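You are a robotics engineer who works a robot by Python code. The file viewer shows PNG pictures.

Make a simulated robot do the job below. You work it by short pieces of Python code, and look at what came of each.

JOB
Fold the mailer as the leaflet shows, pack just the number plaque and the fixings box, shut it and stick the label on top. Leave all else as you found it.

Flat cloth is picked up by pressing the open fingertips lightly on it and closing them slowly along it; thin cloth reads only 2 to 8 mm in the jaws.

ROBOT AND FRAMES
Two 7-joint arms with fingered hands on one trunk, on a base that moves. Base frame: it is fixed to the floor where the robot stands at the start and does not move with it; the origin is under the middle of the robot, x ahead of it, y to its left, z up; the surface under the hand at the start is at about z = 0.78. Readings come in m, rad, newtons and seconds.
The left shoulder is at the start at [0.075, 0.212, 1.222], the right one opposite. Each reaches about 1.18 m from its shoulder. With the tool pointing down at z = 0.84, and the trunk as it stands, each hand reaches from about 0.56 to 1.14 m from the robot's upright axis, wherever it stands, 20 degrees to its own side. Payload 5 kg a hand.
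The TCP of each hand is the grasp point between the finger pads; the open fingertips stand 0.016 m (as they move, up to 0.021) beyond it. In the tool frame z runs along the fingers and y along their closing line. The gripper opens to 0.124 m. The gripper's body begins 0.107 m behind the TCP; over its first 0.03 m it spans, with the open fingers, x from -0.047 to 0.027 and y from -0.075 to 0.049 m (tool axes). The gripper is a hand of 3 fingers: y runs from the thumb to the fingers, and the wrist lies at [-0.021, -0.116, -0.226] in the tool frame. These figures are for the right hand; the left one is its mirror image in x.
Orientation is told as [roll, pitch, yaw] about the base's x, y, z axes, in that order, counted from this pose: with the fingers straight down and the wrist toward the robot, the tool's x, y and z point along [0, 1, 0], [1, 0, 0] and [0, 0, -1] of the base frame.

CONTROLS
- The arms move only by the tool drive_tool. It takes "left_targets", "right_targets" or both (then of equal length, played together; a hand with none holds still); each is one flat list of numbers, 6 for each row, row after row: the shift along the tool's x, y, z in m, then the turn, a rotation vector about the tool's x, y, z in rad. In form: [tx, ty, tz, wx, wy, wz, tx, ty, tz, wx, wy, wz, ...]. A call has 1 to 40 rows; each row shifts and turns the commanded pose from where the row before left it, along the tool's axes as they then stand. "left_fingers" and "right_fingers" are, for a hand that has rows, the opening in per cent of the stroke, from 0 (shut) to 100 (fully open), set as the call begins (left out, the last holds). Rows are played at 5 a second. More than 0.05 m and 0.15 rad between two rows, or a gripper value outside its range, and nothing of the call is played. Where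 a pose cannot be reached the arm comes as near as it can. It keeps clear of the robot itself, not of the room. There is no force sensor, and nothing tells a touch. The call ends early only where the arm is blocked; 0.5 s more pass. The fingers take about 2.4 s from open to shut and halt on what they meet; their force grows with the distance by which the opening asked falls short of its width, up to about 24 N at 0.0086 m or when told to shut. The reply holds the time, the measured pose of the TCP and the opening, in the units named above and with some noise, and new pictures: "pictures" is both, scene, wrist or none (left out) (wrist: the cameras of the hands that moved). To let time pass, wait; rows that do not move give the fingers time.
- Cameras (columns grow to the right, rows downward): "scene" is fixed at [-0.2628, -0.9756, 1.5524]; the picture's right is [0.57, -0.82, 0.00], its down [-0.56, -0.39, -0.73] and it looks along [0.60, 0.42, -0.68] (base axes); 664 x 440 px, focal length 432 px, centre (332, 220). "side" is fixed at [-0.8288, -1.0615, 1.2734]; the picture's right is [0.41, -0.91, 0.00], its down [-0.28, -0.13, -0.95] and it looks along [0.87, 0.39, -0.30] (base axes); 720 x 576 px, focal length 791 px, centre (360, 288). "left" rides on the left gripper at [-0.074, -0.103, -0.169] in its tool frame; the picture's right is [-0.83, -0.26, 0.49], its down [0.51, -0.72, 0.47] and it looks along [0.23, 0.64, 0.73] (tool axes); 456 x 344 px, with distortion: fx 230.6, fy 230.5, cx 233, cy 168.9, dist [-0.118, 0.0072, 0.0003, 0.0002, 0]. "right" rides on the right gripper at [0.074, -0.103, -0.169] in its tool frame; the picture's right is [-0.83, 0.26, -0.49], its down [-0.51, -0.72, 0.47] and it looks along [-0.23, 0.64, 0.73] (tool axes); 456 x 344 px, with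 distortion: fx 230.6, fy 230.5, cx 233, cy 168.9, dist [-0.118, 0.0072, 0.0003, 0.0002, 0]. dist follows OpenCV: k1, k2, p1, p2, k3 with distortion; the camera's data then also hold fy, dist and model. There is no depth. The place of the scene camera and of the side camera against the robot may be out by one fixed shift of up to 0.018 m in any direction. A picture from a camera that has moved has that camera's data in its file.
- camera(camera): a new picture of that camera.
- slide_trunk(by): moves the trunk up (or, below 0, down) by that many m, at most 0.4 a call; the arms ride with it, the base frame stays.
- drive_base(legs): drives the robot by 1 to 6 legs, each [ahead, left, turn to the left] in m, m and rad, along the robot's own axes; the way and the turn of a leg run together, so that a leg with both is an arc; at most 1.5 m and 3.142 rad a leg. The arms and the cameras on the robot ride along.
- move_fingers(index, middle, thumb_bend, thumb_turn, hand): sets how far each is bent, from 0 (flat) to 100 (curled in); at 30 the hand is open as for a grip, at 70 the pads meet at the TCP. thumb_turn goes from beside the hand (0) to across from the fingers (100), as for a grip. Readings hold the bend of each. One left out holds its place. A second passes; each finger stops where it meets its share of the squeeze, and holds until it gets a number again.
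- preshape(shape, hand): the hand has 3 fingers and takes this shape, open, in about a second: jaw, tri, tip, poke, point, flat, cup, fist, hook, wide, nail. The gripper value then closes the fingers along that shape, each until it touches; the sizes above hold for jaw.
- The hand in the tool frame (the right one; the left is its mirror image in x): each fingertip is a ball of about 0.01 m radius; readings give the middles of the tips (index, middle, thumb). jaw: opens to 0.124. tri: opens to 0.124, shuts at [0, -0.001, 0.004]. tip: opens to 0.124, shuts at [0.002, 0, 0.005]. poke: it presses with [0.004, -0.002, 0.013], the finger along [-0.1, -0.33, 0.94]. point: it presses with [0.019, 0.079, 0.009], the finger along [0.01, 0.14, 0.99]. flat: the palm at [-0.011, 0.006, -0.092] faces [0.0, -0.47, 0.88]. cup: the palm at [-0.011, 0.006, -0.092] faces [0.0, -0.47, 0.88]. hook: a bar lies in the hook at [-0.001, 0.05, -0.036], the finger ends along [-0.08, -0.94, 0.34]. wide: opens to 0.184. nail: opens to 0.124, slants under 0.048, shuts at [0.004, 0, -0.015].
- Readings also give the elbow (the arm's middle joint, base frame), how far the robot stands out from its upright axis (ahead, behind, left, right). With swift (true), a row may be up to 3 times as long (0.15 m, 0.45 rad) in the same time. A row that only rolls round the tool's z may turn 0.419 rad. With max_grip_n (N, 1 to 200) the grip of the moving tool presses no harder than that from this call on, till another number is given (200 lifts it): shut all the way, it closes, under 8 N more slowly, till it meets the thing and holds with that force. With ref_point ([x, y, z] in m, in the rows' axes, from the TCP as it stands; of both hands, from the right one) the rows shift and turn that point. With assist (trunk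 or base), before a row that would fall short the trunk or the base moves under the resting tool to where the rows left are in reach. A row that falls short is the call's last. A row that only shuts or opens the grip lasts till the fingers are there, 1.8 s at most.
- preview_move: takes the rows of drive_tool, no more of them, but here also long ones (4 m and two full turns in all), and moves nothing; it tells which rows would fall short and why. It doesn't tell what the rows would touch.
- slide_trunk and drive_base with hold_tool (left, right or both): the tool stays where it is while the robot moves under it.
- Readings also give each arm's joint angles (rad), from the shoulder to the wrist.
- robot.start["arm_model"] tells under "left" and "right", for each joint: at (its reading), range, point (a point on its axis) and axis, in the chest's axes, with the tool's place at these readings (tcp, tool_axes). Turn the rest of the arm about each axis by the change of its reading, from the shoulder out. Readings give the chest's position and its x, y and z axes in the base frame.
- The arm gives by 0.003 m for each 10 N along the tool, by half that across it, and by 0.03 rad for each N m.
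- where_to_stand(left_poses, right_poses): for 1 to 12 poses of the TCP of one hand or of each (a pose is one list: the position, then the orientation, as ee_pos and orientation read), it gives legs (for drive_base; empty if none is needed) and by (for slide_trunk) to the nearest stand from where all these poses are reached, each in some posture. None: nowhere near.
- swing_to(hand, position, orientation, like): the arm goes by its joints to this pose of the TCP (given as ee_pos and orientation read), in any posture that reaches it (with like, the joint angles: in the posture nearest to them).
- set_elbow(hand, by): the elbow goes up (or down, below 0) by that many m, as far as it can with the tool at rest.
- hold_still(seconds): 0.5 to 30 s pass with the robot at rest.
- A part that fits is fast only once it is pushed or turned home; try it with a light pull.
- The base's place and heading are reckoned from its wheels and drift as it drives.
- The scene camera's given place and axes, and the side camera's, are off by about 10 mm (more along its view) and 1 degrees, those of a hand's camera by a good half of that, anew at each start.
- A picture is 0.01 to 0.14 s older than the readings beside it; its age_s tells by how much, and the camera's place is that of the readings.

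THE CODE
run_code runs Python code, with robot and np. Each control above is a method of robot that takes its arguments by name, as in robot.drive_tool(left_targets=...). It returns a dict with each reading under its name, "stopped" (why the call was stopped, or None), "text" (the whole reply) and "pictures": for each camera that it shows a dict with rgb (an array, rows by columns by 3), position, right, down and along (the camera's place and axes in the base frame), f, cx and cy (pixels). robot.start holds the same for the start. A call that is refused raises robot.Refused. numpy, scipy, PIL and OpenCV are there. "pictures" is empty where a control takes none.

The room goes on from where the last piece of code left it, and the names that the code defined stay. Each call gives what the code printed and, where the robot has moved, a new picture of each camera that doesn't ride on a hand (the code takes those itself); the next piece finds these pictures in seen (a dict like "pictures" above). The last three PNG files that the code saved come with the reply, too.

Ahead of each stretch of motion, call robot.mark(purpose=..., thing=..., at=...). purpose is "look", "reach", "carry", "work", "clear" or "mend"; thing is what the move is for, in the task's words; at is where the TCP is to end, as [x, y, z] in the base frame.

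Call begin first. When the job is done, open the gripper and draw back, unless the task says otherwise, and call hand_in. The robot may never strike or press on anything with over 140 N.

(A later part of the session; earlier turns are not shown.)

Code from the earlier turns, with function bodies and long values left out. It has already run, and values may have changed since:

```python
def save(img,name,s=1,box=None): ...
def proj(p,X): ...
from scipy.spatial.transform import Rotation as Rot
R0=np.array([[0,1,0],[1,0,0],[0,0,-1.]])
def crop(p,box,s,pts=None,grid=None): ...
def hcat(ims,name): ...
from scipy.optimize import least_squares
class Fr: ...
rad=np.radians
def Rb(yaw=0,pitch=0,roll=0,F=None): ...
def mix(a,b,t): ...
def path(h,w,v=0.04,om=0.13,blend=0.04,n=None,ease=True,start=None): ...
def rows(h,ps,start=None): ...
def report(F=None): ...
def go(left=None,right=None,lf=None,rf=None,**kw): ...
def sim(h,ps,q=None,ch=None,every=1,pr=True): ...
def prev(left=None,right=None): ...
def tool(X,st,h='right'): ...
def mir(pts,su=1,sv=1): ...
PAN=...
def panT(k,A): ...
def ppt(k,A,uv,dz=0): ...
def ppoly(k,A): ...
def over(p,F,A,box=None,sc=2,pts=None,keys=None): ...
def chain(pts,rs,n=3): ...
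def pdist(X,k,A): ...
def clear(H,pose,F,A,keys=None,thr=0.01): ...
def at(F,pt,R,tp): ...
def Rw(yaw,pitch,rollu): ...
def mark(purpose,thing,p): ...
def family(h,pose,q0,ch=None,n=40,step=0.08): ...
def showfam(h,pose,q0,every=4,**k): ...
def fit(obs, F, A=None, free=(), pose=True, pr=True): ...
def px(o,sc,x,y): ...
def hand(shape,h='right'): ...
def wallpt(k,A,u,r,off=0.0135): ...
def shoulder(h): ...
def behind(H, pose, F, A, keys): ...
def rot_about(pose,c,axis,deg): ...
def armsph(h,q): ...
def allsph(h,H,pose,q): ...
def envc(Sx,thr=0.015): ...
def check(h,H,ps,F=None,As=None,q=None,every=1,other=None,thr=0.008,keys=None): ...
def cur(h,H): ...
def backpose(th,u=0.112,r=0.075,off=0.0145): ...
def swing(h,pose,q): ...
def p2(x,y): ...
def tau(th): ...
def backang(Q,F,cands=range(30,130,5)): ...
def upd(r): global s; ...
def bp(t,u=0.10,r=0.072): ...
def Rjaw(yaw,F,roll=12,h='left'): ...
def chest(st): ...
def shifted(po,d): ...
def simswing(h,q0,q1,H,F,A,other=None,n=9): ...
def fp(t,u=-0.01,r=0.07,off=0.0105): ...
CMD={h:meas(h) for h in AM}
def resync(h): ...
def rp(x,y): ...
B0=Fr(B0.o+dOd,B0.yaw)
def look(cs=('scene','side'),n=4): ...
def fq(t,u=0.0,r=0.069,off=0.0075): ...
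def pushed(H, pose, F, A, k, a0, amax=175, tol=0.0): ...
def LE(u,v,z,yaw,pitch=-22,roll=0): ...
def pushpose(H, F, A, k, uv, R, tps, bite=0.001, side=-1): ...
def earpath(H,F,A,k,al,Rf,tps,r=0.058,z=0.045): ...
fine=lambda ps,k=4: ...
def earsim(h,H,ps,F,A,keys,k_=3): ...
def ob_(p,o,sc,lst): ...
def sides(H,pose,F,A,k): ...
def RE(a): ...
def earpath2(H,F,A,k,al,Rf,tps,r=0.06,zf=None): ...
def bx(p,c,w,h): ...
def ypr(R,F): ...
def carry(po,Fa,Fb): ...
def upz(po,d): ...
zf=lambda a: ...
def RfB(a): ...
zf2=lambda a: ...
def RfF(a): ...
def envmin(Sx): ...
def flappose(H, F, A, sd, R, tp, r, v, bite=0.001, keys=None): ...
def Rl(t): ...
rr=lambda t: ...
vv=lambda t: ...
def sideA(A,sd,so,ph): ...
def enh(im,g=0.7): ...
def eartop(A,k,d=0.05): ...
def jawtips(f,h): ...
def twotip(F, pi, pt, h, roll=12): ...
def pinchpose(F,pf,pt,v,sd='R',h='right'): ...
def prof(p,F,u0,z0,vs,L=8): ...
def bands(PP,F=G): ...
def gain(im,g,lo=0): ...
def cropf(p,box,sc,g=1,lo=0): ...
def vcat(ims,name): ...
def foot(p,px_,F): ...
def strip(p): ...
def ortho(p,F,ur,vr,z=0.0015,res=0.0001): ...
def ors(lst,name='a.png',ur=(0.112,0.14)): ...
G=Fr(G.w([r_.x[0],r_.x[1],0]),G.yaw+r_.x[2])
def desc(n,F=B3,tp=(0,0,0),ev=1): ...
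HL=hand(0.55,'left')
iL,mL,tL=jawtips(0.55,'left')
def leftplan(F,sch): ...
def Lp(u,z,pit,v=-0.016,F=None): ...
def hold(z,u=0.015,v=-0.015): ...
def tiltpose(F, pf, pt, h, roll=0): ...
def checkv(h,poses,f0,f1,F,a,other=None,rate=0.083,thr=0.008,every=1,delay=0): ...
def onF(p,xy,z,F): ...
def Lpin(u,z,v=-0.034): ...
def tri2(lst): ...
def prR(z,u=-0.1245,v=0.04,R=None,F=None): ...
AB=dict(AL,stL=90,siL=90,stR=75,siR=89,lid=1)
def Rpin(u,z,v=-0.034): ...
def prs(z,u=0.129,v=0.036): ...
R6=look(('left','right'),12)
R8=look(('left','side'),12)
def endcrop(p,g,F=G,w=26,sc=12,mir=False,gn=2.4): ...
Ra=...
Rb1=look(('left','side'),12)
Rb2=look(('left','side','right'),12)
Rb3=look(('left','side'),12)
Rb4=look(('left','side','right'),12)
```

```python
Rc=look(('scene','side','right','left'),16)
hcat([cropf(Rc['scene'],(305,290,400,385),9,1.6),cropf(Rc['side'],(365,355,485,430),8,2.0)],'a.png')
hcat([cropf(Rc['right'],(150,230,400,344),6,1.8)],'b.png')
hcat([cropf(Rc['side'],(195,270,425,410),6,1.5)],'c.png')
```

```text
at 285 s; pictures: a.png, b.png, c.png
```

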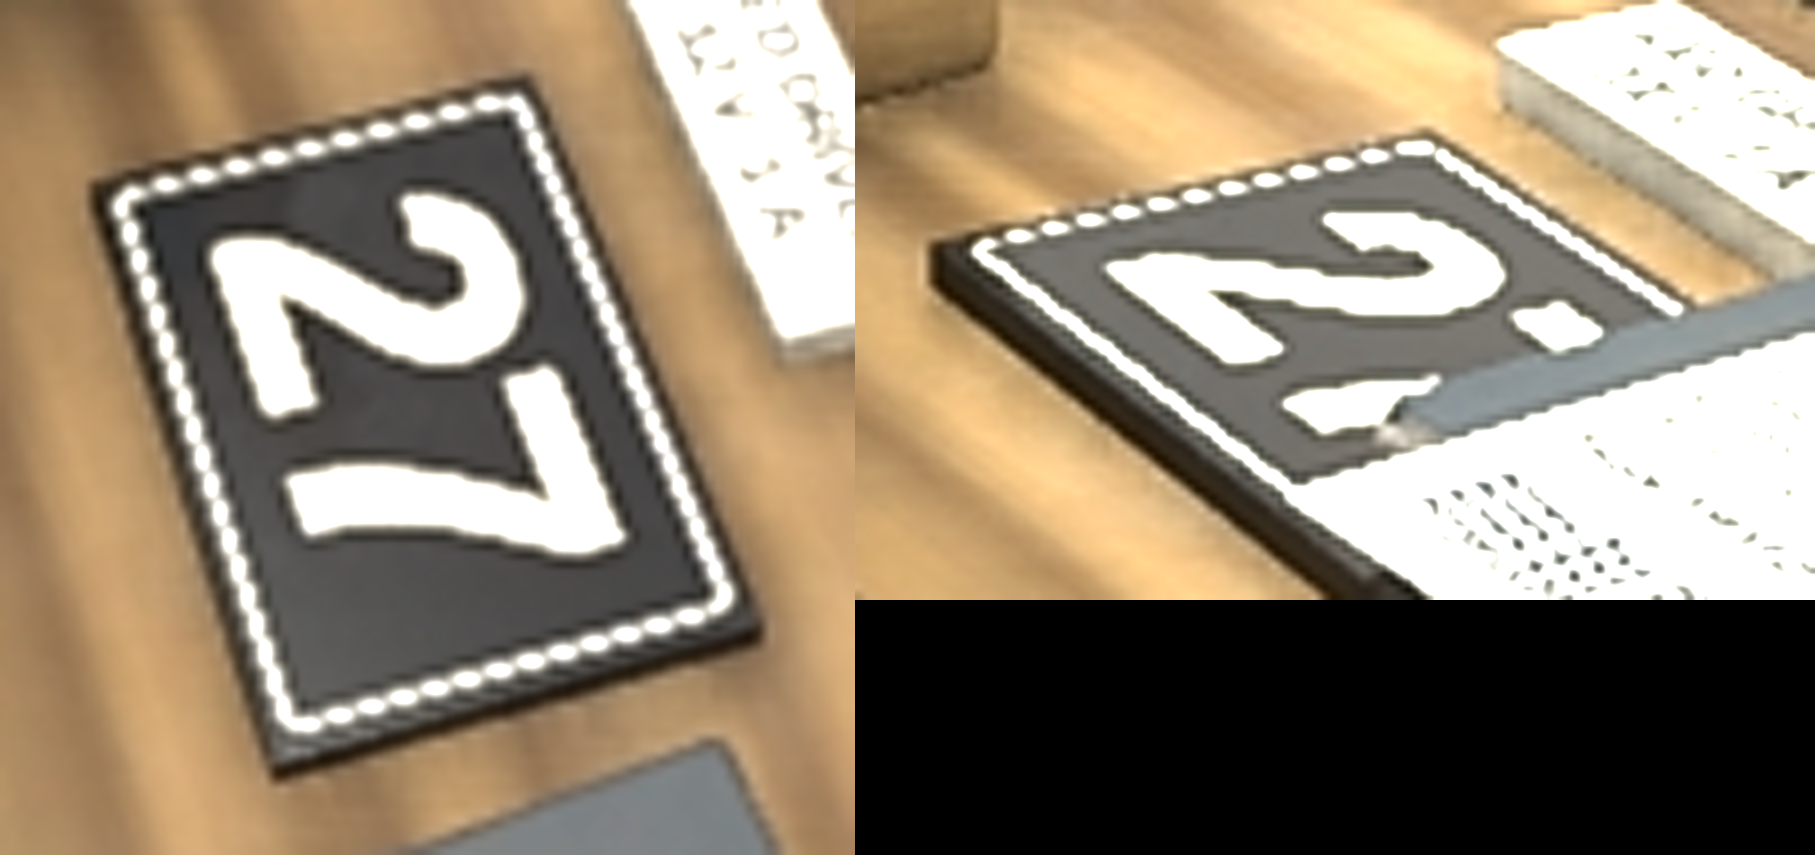

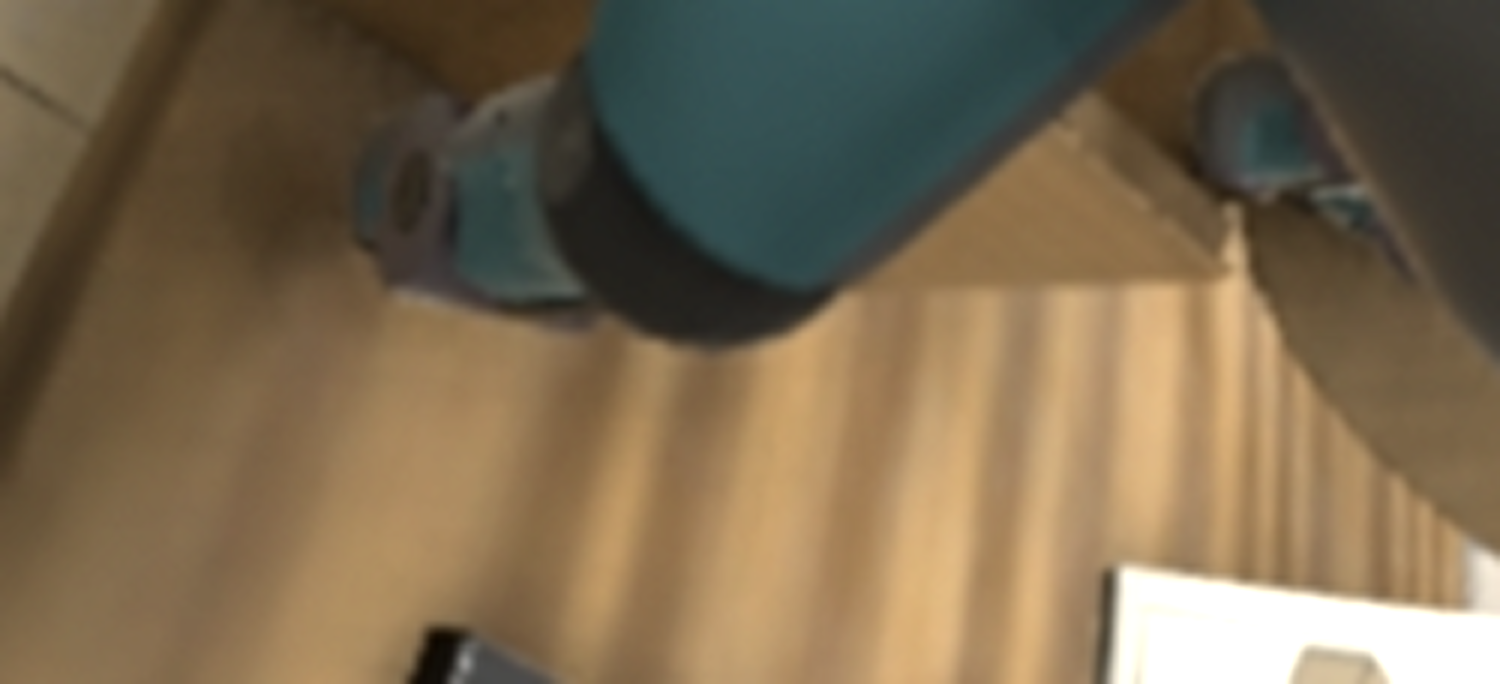

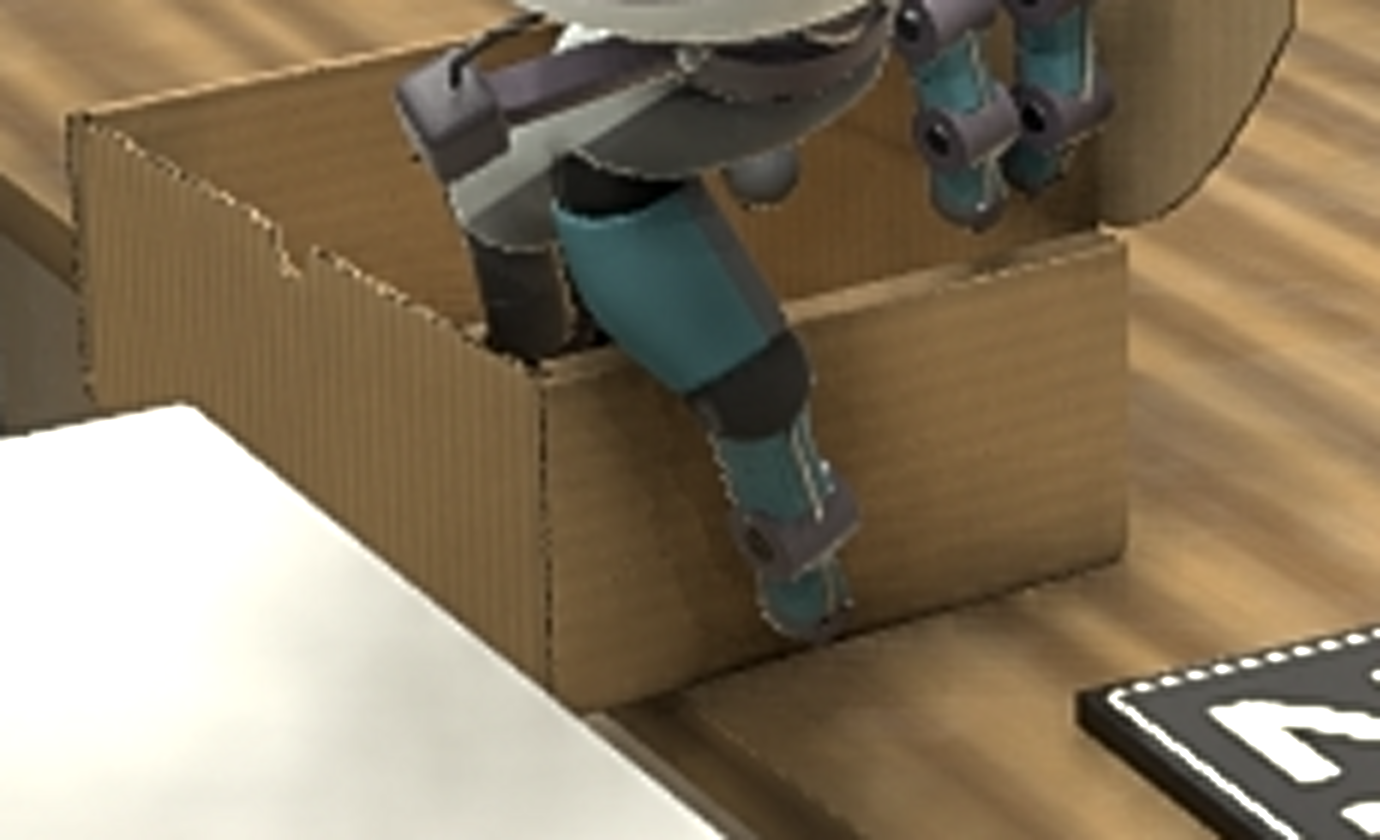

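```python
sc_=lambda x,y:px((305,290),9,x,y);sd_=lambda x,y:px((365,355),8,x-855,y)
ob=[('scene',(-1,-1,1),sc_(92,187)),('scene',(-1,1,1),sc_(527,73)),('scene',(1,1,1),sc_(764,622)),('scene',(1,-1,1),sc_(273,762)),('scene',(1,-1,0),sc_(276,783)),('scene',(1,1,0),sc_(762,642)),
('side',(-1,-1,1),sd_(930,244)),('side',(-1,-1,0),sd_(932,286)),('side',(-1,1,1),sd_(1428,126)),('right',(-1,-1,1),px((150,230),6,468,628)),('right',(-1,-1,0),px((150,230),6,428,628))]
def f(x):
    F=Fr(B0.w([x[0],x[1],0]),B0.yaw+x[2]);return np.concatenate([proj(Rc[c],F.w(np.array(k)*[x[3]/2,x[4]/2,x[5]]))-uv for c,k,uv in ob])
r_=least_squares(f,[0.43,-0.065,0,0.15,0.11,0.01],loss='soft_l1');print(r_.x.round(4),r_.fun.reshape(-1,2).round(1).tolist())
PQ=Fr(B0.w([r_.x[0],r_.x[1],0]),B0.yaw+r_.x[2]);pq=r_.x[3:]
def boxfit(obs,F0):
    def f(x):
        F=Fr(F0.w([x[0],x[1],0]),F0.yaw+x[2]);return np.concatenate([proj(p,F.w(np.array(k)*[0.1345,0.0885,0.0885]))-uv for p,k,uv in obs])
    r=least_squares(f,[0,0,0],loss='soft_l1');F=Fr(F0.w([r.x[0],r.x[1],0]),F0.yaw+r.x[2])
    print(r.fun.reshape(-1,2).round(1).tolist(),B0.l(F.o).round(4),round(np.degrees(F.yaw-B0.yaw),2));return F
sd_=lambda x,y:px((195,270),6,x,y)
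G=boxfit([(Rc['side'],(-1,-1,1),sd_(68,115)),(Rc['side'],(1,-1,1),sd_(545,383)),(Rc['side'],(1,1,1),sd_(1128,238)),(Rc['side'],(1,1,0),sd_(1125,553)),(Rc['right'],(1,1,1),px((150,230),6,1228,272))],G)
for ori in ([0,0,0],):
  for yaw,pit in ((0,0),(0,30),(20,40),(30,0)):
    R=Rb(yaw,pit,0,B0);p=B0.w([-0.37,0.40,0.012])
    e=Rot.from_matrix(R@R0.T).as_euler('xyz')
    print(yaw,pit,robot.where_to_stand(left_poses=[list(map(float,np.r_[p,e]))])['text'])
```

```text
[ 0.4286 -0.0651 -0.0629  0.1482  0.1076  0.0105] [[0.2, -0.5], [0.2, -0.1], [-0.2, -0.1], [0.6, -0.3], [0.3, 0.0], [-0.4, 0.4], [1.0, -0.5], [0.8, 0.8], [0.5, 0.3], [-0.5, -0.1], [-1.9, -2.0]]
[[0.4, 0.1], [0.1, 0.7], [0.7, 1.0], [1.1, 0.5], [-2.9, -3.5]] [ 0.1388 -0.1432  0.    ] 4.16
0 0 legs: [[0.525, 0.075, 0.0]]
by: 0.0
0 30 legs: [[0.375, 0.0, 0.0]]
by: -0.2
20 40 legs: [[0.3, 0.0, 0.0]]
by: -0.3
30 0 legs: [[0.525, 0.0, 0.0]]
by: 0.0
at 285 s; pictures: scene, side
```

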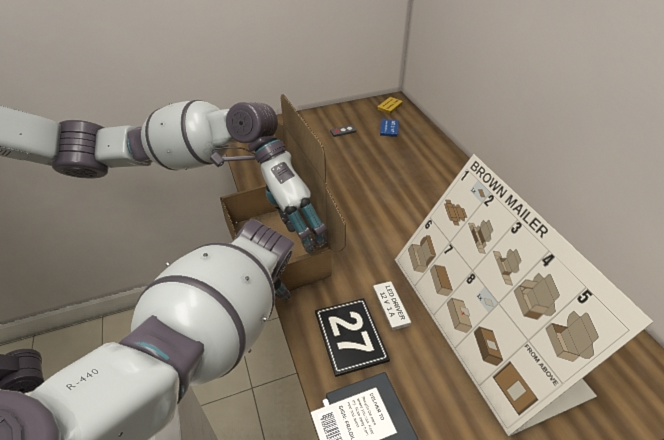

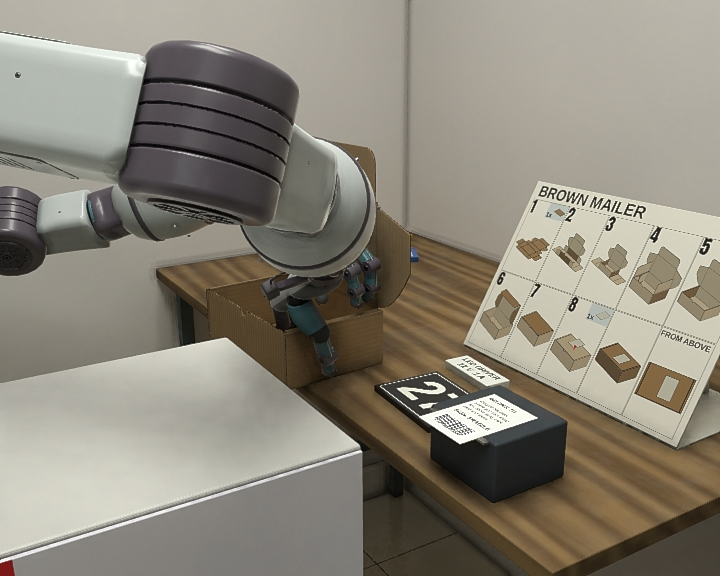

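```python
sd_=lambda x,y:px((365,355),8,x-855,y)
print('driver',onF(Rc['side'],sd_(1500,108),0,B0),onF(Rc['side'],sd_(1775,275),0,B0),onF(Rc['scene'],sc_(785,362),0,B0))
AB=dict(AB,stR=80,siR=100,stL=80,siL=100,front=90,back=90.5,lid=1,efR=90,ebR=90,efL=90,ebL=90)
GT=Fr(B0.w([0.125,-0.085,0]),B0.yaw+rad(1))
Rd=Rb(-88,-1,1.5,G)
def drg(z): return at(G,(0.04,-0.028,z),Rd,iL)
print(G.l(drg(0.0135)[0]+np.array([iL,mL,tL])@Rd.T).round(4))
pl1=path('left',[shifted(CMD['left'],G.d([-0.03,-0.01,0.008])),drg(0.08),drg(0.011)],v=0.03,blend=0.03)
pl2=path('left',[carry(pl1[-1],G,GT)],start=pl1[-1],n=7)
H96=hand(0.97,'right')
Rg=Rb(0,-0.5,0,PQ)
def gp(z,dv=-0.002): return at(PQ,(-0.002,dv,z),Rg,(0,0,0.004))
pr_=path('right',[shifted(CMD['right'],G.d([0.003,-0.02,0.09])),at(B0,(0.36,-0.13,0.13),Rb(50,0,-8),(0,0,0)),gp(0.085),gp(0.05)],v=0.035,om=0.135,blend=0.03)
pl=[CMD['left']]*2+pl1+[pl1[-1]]+pl2;n=max(len(pl),len(pr_));print(len(pl),len(pr_))
ql=checkv('left',pl[:len(pl1)+2],0.55,0.55,G,AB,every=2)
OLs=[allsph('left',HL,po,q) for po,q in zip(pl,check('left',HL,pl,every=100))]
qr=checkv('right',pr_,0.46,0.97,G,AB,OLs+[OLs[-1]]*5,every=2,delay=0)
print(clear(H96,gp(0.011),GT,AB,thr=0.04))
for dv in (-0.002,-0.004,-0.006):
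    po=at(GT,(0.02,dv,0.014),Rb(0,-0.5,0,GT),(0,0,0.004));print(dv,clear(hand(0.87,'right'),po,GT,AB,thr=0.02),clear(hand(0.93,'right'),po,GT,AB,thr=0.02))
_=check('right',H96,[gp(0.011),at(GT,(0.02,0,0.014),Rb(0,0,0,GT),(0,0,0))],q=qr[-1])
```

```text
driver [0.338 0.025 0.   ] [0.427  0.0212 0.    ] [ 0.4453  0.0197 -0.    ]
[[ 0.04   -0.028   0.0135]
 [ 0.0397 -0.0034  0.0136]
 [-0.0483 -0.0226  0.0168]]
18 17
0 f0.55 0  m0.56 q [ 1.2  0.2 -0.7  1.3  1.2 -1.2 -0.8] el [-0.14 -0.52  0.19] {}
2 f0.55 0  m0.59 q [ 1.2  0.2 -0.7  1.4  1.2 -1.2 -0.8] el [-0.15 -0.53  0.19] {}
4 f0.55 0  m0.65 q [ 1.2  0.3 -0.7  1.4  1.2 -1.3 -0.8] el [-0.18 -0.53  0.2 ] {}
6 f0.55 0  m0.59 q [ 1.2  0.3 -0.8  1.4  1.2 -1.4 -0.9] el [-0.19 -0.53  0.2 ] {}
8 f0.55 0  m0.64 q [ 1.2  0.3 -0.8  1.4  1.2 -1.4 -0.9] el [-0.19 -0.54  0.19] {'table': (12, 19)}
9 f0.55 0  m0.65 q [ 1.2  0.3 -0.8  1.4  1.2 -1.4 -0.9] el [-0.19 -0.55  0.18] {'table': (1, 19), 'base': (-2, 19, 'in')}
0  m0.56 q [ 1.2  0.2 -0.7  1.3  1.2 -1.2 -0.8] el [-0.14 -0.52  0.19] {}
17  m0.61 q [ 1.3  0.2 -0.8  1.1  1.3 -1.4 -1.1] el [-0.16 -0.51  0.22] {'table': (1, 19)}
0 f0.54 0  m0.75 q [ 1.8  0.9 -1.8  1.7  1.7 -0.6 -1. ] el [ 0.7  -0.47  0.44] {'other': (40, 3, 26)}
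2 f0.71 0  m0.69 q [ 1.9  1.  -1.8  1.8  1.7 -0.6 -0.8] el [ 0.72 -0.49  0.47] {'other': (38, 30, 10)}
4 f0.88 0  m0.69 q [ 2.   1.  -1.8  1.8  1.6 -0.6 -0.5] el [ 0.74 -0.5   0.48] {'other': (3, 5, 3)}
6 f0.97 0  m0.70 q [ 2.   1.  -1.9  1.8  1.4 -0.6 -0.1] el [ 0.74 -0.51  0.48] {}
8 f0.97 0  m0.71 q [ 2.   1.1 -1.9  1.8  1.2 -0.6  0.2] el [ 0.75 -0.51  0.48] {'lfR': (4, 6, 'in')}
10 f0.97 0  m0.73 q [ 1.9  1.  -1.8  1.8  1.  -0.7  0.6] el [ 0.74 -0.51  0.47] {}
12 f0.97 0  m0.76 q [ 1.9  1.  -1.8  1.7  0.9 -0.8  0.9] el [ 0.74 -0.5   0.46] {}
14 f0.97 0  m0.79 q [ 1.9  1.  -1.8  1.7  0.9 -0.9  1.1] el [ 0.73 -0.49  0.45] {}
16 f0.97 0  m0.78 q [ 1.8  1.  -1.8  1.6  0.8 -0.9  1.2] el [ 0.72 -0.49  0.44] {}
{'table': (0, 9)}
-0.002 {'base': (-1, 9, 'in'), 'front': (11, 29, 'in'), 'back': (3, 3, 'in'), 'lid': (15, 2, 'in'), 'table': (3, 9)} {'base': (-1, 9, 'in'), 'front': (8, 29, 'in'), 'back': (1, 3, 'in'), 'lid': (14, 3, 'in'), 'table': (3, 9)}
-0.004 {'base': (-1, 9, 'in'), 'front': (9, 29, 'in'), 'back': (5, 3, 'in'), 'lid': (17, 3, 'in'), 'table': (3, 9)} {'base': (-1, 9, 'in'), 'front': (6, 29, 'in'), 'back': (3, 3, 'in'), 'lid': (15, 3, 'in'), 'table': (3, 9)}
-0.006 {'base': (-1, 9, 'in'), 'front': (7, 29, 'in'), 'back': (7, 3, 'in'), 'lid': (18, 3, 'in'), 'table': (3, 9)} {'base': (-1, 9, 'in'), 'front': (4, 29, 'in'), 'back': (5, 3, 'in'), 'lid': (16, 3, 'in'), 'table': (3, 9)}
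0  m0.77 q [ 1.8  1.  -1.8  1.6  0.8 -0.8  1.3] el [ 0.71 -0.48  0.42] {'table': (-1, 9), 'led': (-1, 7), 'plaque': (0, 18)}
1  m0.81 q [ 1.7  0.5 -1.8  1.5  0.7 -1.1  1.5] el [ 0.54 -0.39  0.38] {'table': (-1, 9)}
at 285 s; pictures: none, as the robot has not moved
```

```python
pr_=path('right',[shifted(CMD['right'],G.d([0.008,-0.022,0.09])),at(B0,(0.395,-0.155,0.125),Rb(58,0,-8),(0,0,0)),at(B0,(0.43,-0.09,0.1),Rb(12,0,0),(0,0,0)),gp(0.05)],v=0.035,om=0.135,blend=0.03)
pl=pl1+[pl1[-1]]+pl2;print(len(pl),len(pr_))
OLs=[allsph('left',HL,po,q) for po,q in zip(pl,check('left',HL,pl,every=100))]
qr=checkv('right',pr_,0.46,0.97,G,AB,OLs+[OLs[-1]]*5,every=1,thr=0.015)
print(clear(H96,pr_[-1],GT,AB,thr=0.04),clear(H96,pr_[-4],GT,AB,thr=0.04))
```

```text
16 17
0  m0.59 q [ 1.2  0.2 -0.7  1.4  1.2 -1.2 -0.8] el [-0.15 -0.53  0.19] {}
15  m0.61 q [ 1.3  0.2 -0.8  1.1  1.3 -1.4 -1.1] el [-0.16 -0.51  0.22] {'table': (1, 19)}
0 f0.54 0  m0.76 q [ 1.8  0.9 -1.8  1.7  1.7 -0.6 -1. ] el [ 0.7  -0.47  0.44] {'other': (40, 31, 12)}
1 f0.63 0  m0.74 q [ 1.9  1.  -1.8  1.8  1.7 -0.6 -0.9] el [ 0.71 -0.48  0.45] {'other': (33, 30, 11)}
2 f0.71 0  m0.69 q [ 1.9  1.  -1.8  1.8  1.7 -0.6 -0.9] el [ 0.73 -0.49  0.46] {'other': (14, 6, 14)}
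3 f0.79 0  m0.68 q [ 1.9  1.  -1.8  1.8  1.7 -0.6 -0.7] el [ 0.74 -0.5   0.47] {'other': (20, 6, 3)}
4 f0.88 0  m0.68 q [ 1.9  1.1 -1.8  1.8  1.6 -0.6 -0.6] el [ 0.75 -0.51  0.48] {'stR': (14, 19, 'out')}
5 f0.96 0  m0.69 q [ 2.   1.1 -1.8  1.8  1.6 -0.6 -0.5] el [ 0.76 -0.52  0.48] {}
6 f0.97 0  m0.70 q [ 2.   1.1 -1.9  1.8  1.5 -0.6 -0.3] el [ 0.77 -0.53  0.48] {}
7 f0.97 0  m0.70 q [ 2.   1.1 -1.9  1.8  1.5 -0.6 -0.2] el [ 0.77 -0.54  0.48] {}
8 f0.97 0  m0.70 q [ 2.   1.1 -1.9  1.8  1.4 -0.6  0. ] el [ 0.77 -0.54  0.48] {}
9 f0.97 0  m0.70 q [ 2.   1.1 -1.9  1.8  1.3 -0.6  0.2] el [ 0.77 -0.53  0.48] {}
10 f0.97 0  m0.71 q [ 1.9  1.1 -1.9  1.8  1.2 -0.6  0.4] el [ 0.76 -0.53  0.48] {}
11 f0.97 0  m0.72 q [ 1.9  1.1 -1.8  1.8  1.1 -0.7  0.6] el [ 0.76 -0.53  0.47] {}
12 f0.97 0  m0.74 q [ 1.9  1.1 -1.8  1.7  1.  -0.7  0.7] el [ 0.76 -0.52  0.47] {}
13 f0.97 0  m0.75 q [ 1.9  1.1 -1.8  1.7  0.9 -0.8  0.9] el [ 0.75 -0.51  0.46] {}
14 f0.97 0  m0.76 q [ 1.9  1.  -1.8  1.7  0.9 -0.8  1. ] el [ 0.74 -0.5   0.45] {}
15 f0.97 0  m0.77 q [ 1.8  1.  -1.8  1.7  0.8 -0.9  1.2] el [ 0.73 -0.49  0.44] {}
16 f0.97 0  m0.77 q [ 1.8  1.  -1.8  1.6  0.8 -0.9  1.2] el [ 0.72 -0.49  0.44] {}
{'table': (39, 9)} {}
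at 285 s; pictures: none, as the robot has not moved
```

```python
def drg(z): return at(G,(0.032,-0.026,z),Rd,iL)
pl1=path('left',[shifted(CMD['left'],G.d([-0.07,-0.005,0.006])),drg(0.07),drg(0.0105)],v=0.034,blend=0.03,ease=False)
pl2=path('left',[carry(pl1[-1],G,GT)],start=pl1[-1],n=7)
pl1=pl1[:-1]+[mix(pl1[-2],pl1[-1],0.75),pl1[-1]]
pl=pl1+[pl1[-1]]+pl2;print(len(pl),len(pr_))
OLs=[allsph('left',HL,po,q) for po,q in zip(pl,check('left',HL,pl,every=100))]
qr=checkv('right',pr_[:6],0.46,0.97,G,AB,OLs+[OLs[-1]]*5,every=1,thr=0.008)
ok=min(np.min(np.linalg.norm(allsph('right',hand(min(0.97,0.46+0.083*(i+1)),'right'),pr_[i],qr[i])[:,None,:3]-OLs[i][None,:,:3],axis=2)) for i in range(6))>0.042
print(ok)
if ok:
    mark('carry','mailer',pl[-1][0])
    go(left=pl,right=pr_,rf=97)
    report(GT)
    Rd_=look(('scene','side','right','left'),8)
    hcat([over(Rd_['side'],GT,AB,(200,130,460,420),3),over(Rd_['left'],GT,AB,None,2)],'a.png')
    hcat([crop(Rd_['right'],(0,0,456,344),3,PQ.w([[a*pq[0]/2,b*pq[1]/2,pq[2]] for a in (-1,1) for b in (-1,1)]))],'b.png')
```

```text
15 17
0  m0.61 q [ 1.2  0.2 -0.7  1.4  1.2 -1.2 -0.8] el [-0.16 -0.53  0.19] {}
14  m0.61 q [ 1.3  0.2 -0.8  1.1  1.3 -1.4 -1.1] el [-0.16 -0.51  0.22] {'table': (0, 19)}
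0 f0.54 0  m0.76 q [ 1.8  0.9 -1.8  1.7  1.7 -0.6 -1. ] el [ 0.7  -0.47  0.44] {}
1 f0.63 0  m0.74 q [ 1.9  1.  -1.8  1.8  1.7 -0.6 -0.9] el [ 0.71 -0.48  0.45] {}
2 f0.71 0  m0.69 q [ 1.9  1.  -1.8  1.8  1.7 -0.6 -0.9] el [ 0.73 -0.49  0.46] {'other': (26, 6, 14)}
3 f0.79 0  m0.68 q [ 1.9  1.  -1.8  1.8  1.7 -0.6 -0.7] el [ 0.74 -0.5   0.47] {'other': (34, 6, 3)}
4 f0.88 0  m0.68 q [ 1.9  1.1 -1.8  1.8  1.6 -0.6 -0.6] el [ 0.75 -0.51  0.48] {}
5 f0.96 0  m0.69 q [ 2.   1.1 -1.8  1.8  1.6 -0.6 -0.5] el [ 0.76 -0.52  0.48] {}
True
left tcp [-0.012  -0.0199  0.0187] err [-0.3 -0.8  2.8] rot [ 0.007 -0.003  0.001] w 0.0681 elbow [-0.16 -0.5   0.22] q [1.309, 0.216, -0.794, 1.098, 1.265, -1.377, -1.124]
   tips [[0.0315, -0.0261, 0.0119], [0.0318, -0.0023, 0.0131], [-0.0569, -0.0211, 0.0144]] [49.0, 48.0, 48.0, 100.0]
right tcp [0.3031 0.0122 0.0545] err [ 1.4 -0.6  0.5] rot [-0.001  0.001 -0.   ] w 0.1147 elbow [ 0.72 -0.49  0.43] q [1.812, 0.977, -1.784, 1.639, 0.81, -0.892, 1.213]
   tips [[0.3001, 0.0815, 0.0494], [0.3233, 0.0797, 0.0489], [0.2981, -0.0588, 0.0514]] [32.0, 31.0, 34.0, 98.0]
at 289 s; pictures: scene, side, a.png, b.png
```

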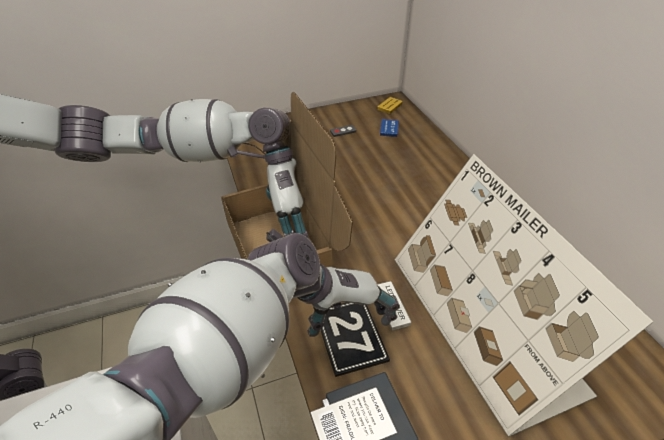

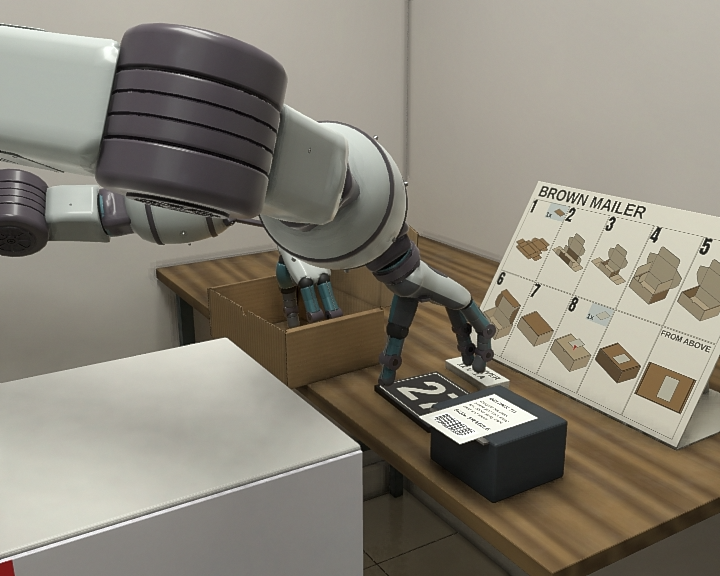

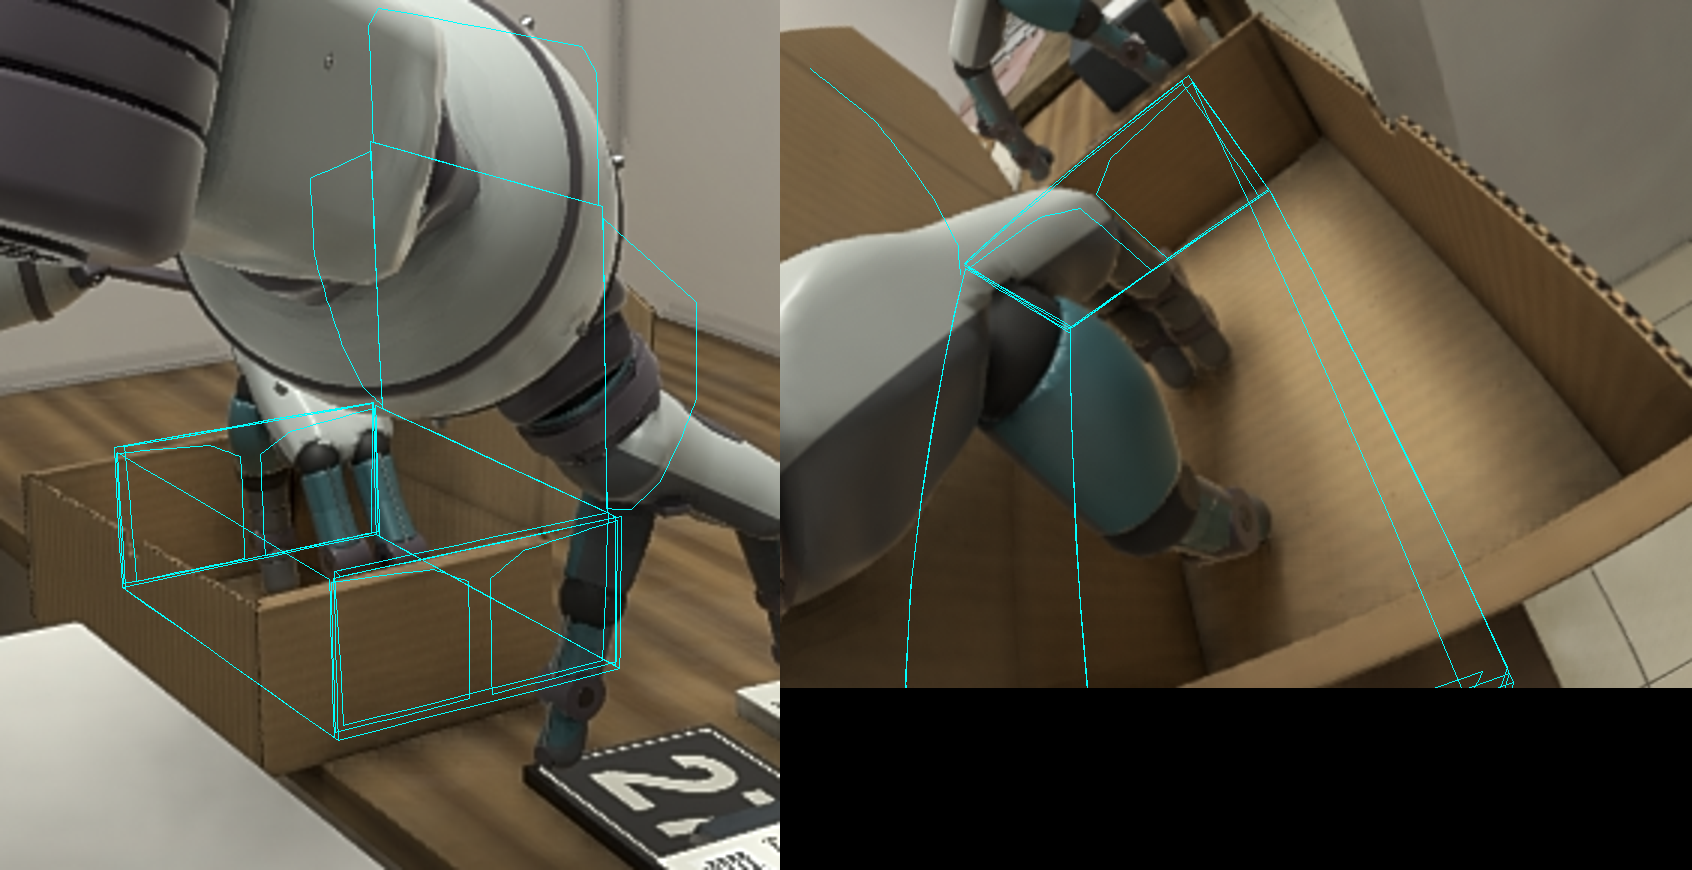

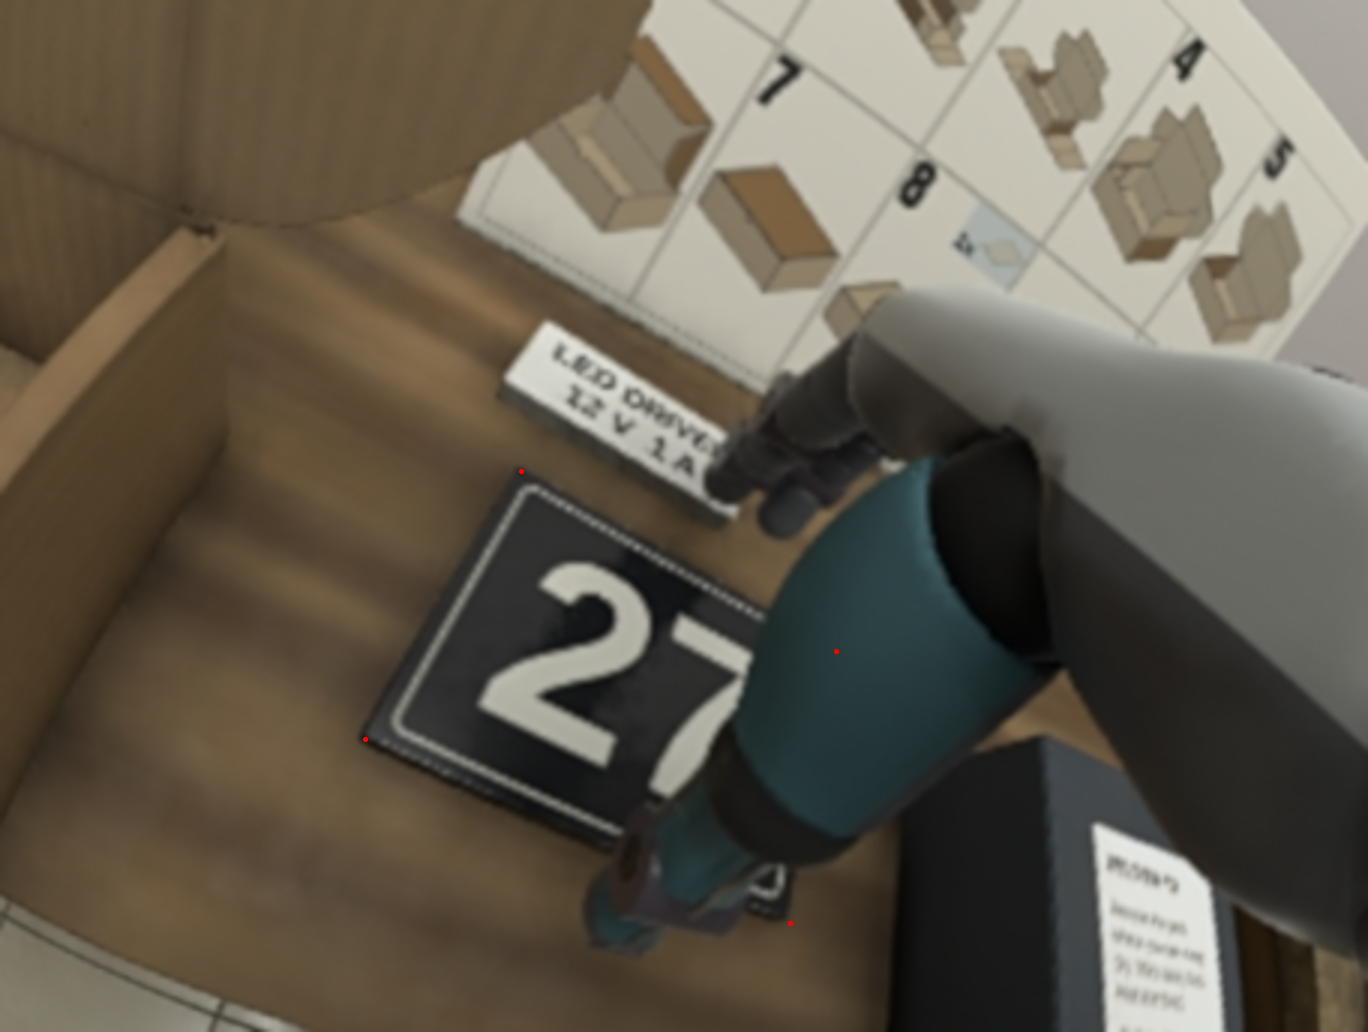

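```python
import inspect, time
names=[k for k,v in globals().items() if callable(v) and getattr(v,'__module__',None) in (None,'__main__', globals().get('__name__')) and not k.startswith('_')]
P=look(('scene','side','left','right'))
print(type(P), P.keys() if isinstance(P,dict) else len(P))
report(G)
print(G.o if hasattr(G,'o') else vars(G))
print(AB)
print(PAN)
```

```text
<class 'dict'> dict_keys(['scene', 'side', 'left', 'right'])
left tcp [-0.0226  0.0399  0.0187] err [-0.3 -0.8  2.8] rot [ 0.007 -0.004  0.001] w 0.0681 elbow [-0.16 -0.5   0.22] q [1.309, 0.216, -0.794, 1.098, 1.265, -1.377, -1.124]
   tips [[0.0205, 0.0312, 0.0119], [0.0222, 0.055, 0.0131], [-0.0675, 0.0412, 0.0144]] [49.0, 48.0, 48.0, 100.0]
right tcp [0.2938 0.0545 0.0545] err [ 1.3 -0.7  0.5] rot [-0.001  0.001 -0.   ] w 0.1147 elbow [ 0.72 -0.49  0.43] q [1.812, 0.977, -1.784, 1.639, 0.81, -0.892, 1.213]
   tips [[0.2946, 0.1238, 0.0494], [0.3177, 0.1208, 0.0489], [0.2849, -0.0161, 0.0514]] [32.0, 31.0, 34.0, 98.0]
[ 0.21469539 -0.44241725  0.78      ]
{'back': 90.5, 'front': 90, 'ebR': 90, 'efL': 90, 'ebL': 90, 'soL': 90, 'lid': 1, 'efR': 90, 'soR': 90, 'stR': 80, 'siR': 100, 'stL': 80, 'siL': 100}
{'base': (None, None, None, [(-0.1345, -0.088), (0.1345, -0.088), (0.1345, 0.088), (-0.1345, 0.088)]), 'front': ('base', (0, -0.088), (-1, 0), [(-0.13, -0.088), (0.13, -0.088), (0.13, -0.174), (-0.13, -0.174)]), 'back': ('base', (0, 0.088), (1, 0), [(-0.13, 0.088), (0.13, 0.088), (0.13, 0.175), (-0.13, 0.175)]), 'lid': ('back', (0, 0.175), (1, 0), [(-0.122, 0.175), (0.122, 0.175), (0.122, 0.343), (-0.122, 0.343)]), 'tuck': ('lid', (0, 0.343), (1, 0), [(-0.118, 0.343), (0.118, 0.343), (0.118, 0.412), (0.105, 0.424), (-0.105, 0.424), (-0.118, 0.412)]), 'efR': ('front', (0.1315, 0), (0, -1), [(0.1315, -0.091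), (0.2125, -0.091), (0.2125, -0.157), (0.1915, -0.168), (0.1315, -0.173)]), 'ebR': ('back', (0.1315, 0), (0, -1), [(0.1315, 0.091), (0.2125, 0.091), (0.2125, 0.157), (0.1915, 0.168), (0.1315, 0.173)]), 'lfR': ('lid', (0.122, 0), (0, -1), [(0.122, 0.177), (0.145, 0.183), (0.17, 0.205), (0.188, 0.232), (0.202, 0.258), (0.202, 0.308), (0.122, 0.337)]), 'soR': ('base', (0.1345, 0), (0, -1), [(0.1345, -0.088), (0.2225, -0.088), (0.2225, 0.088), (0.1345, 0.088)]), 'stR': ('soR', (0.2225, 0), (0, -1), [(0.2225, -0.084), (0.229, -0.084), (0.229, 0.084), (0.2225, 0.084)]), 'siR': ('stR', (0.229, 0), (0, -1), [(0.229, -0.084), (0.314, -0.081), (0.314, 0.081), (0.229, 0.084)]), 'efL': ('front', (-0.1315, 0), (0, 1), [(-0.1315, -0.091), (-0.2125, -0.091), (-0.2125, -0.157), (-0.1915, -0.168), (-0.1315, -0.173)]), 'ebL': ('back', (-0.1315, 0), (0, 1), [(-0.1315, 0.091), (-0.2125, 0.091), (-0.2125, 0.157), (-0.1915, 0.168), (-0.1315, 0.173)]), 'lfL': ('lid', (-0.122, 0), (0, 1), [(-0.122, 0.177), (-0.145, 0.183), (-0.17, 0.205), (-0.188, 0.232), (-0.202, 0.258), (-0.202, 0.308), (-0.122, 0.337)]), 'soL': ('base', (-0.1345, 0), (0, 1), [(-0.1345, -0.088), (-0.2225, -0.088), (-0.2225, 0.088), (-0.1345, 0.088)]), 'stL': ('soL', (-0.2225, 0), (0, 1), [(-0.2225, -0.084), (-0.229, -0.084), (-0.229, 0.084), (-0.2225, 0.084)]), 'siL': ('stL', (-0.229, 0), (0, 1), [(-0.229, -0.084), (-0.314, -0.081), (-0.314, 0.081), (-0.229, 0.084)])}
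at 289 s; pictures: none, as the robot has not moved
```

```python
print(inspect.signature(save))
a=over(P['scene'],G,AB,sc=2)
b=over(P['side'],G,AB,sc=2)
print(type(a), getattr(a,'size',None), getattr(a,'shape',None))
hcat([a],'a.png'); hcat([b],'b.png')
hcat([crop(P['left'],(0,0,456,344),2),crop(P['right'],(0,0,456,344),2)],'c.png')
```

```text
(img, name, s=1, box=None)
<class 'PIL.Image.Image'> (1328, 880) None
at 289 s; pictures: a.png, b.png, c.png
```

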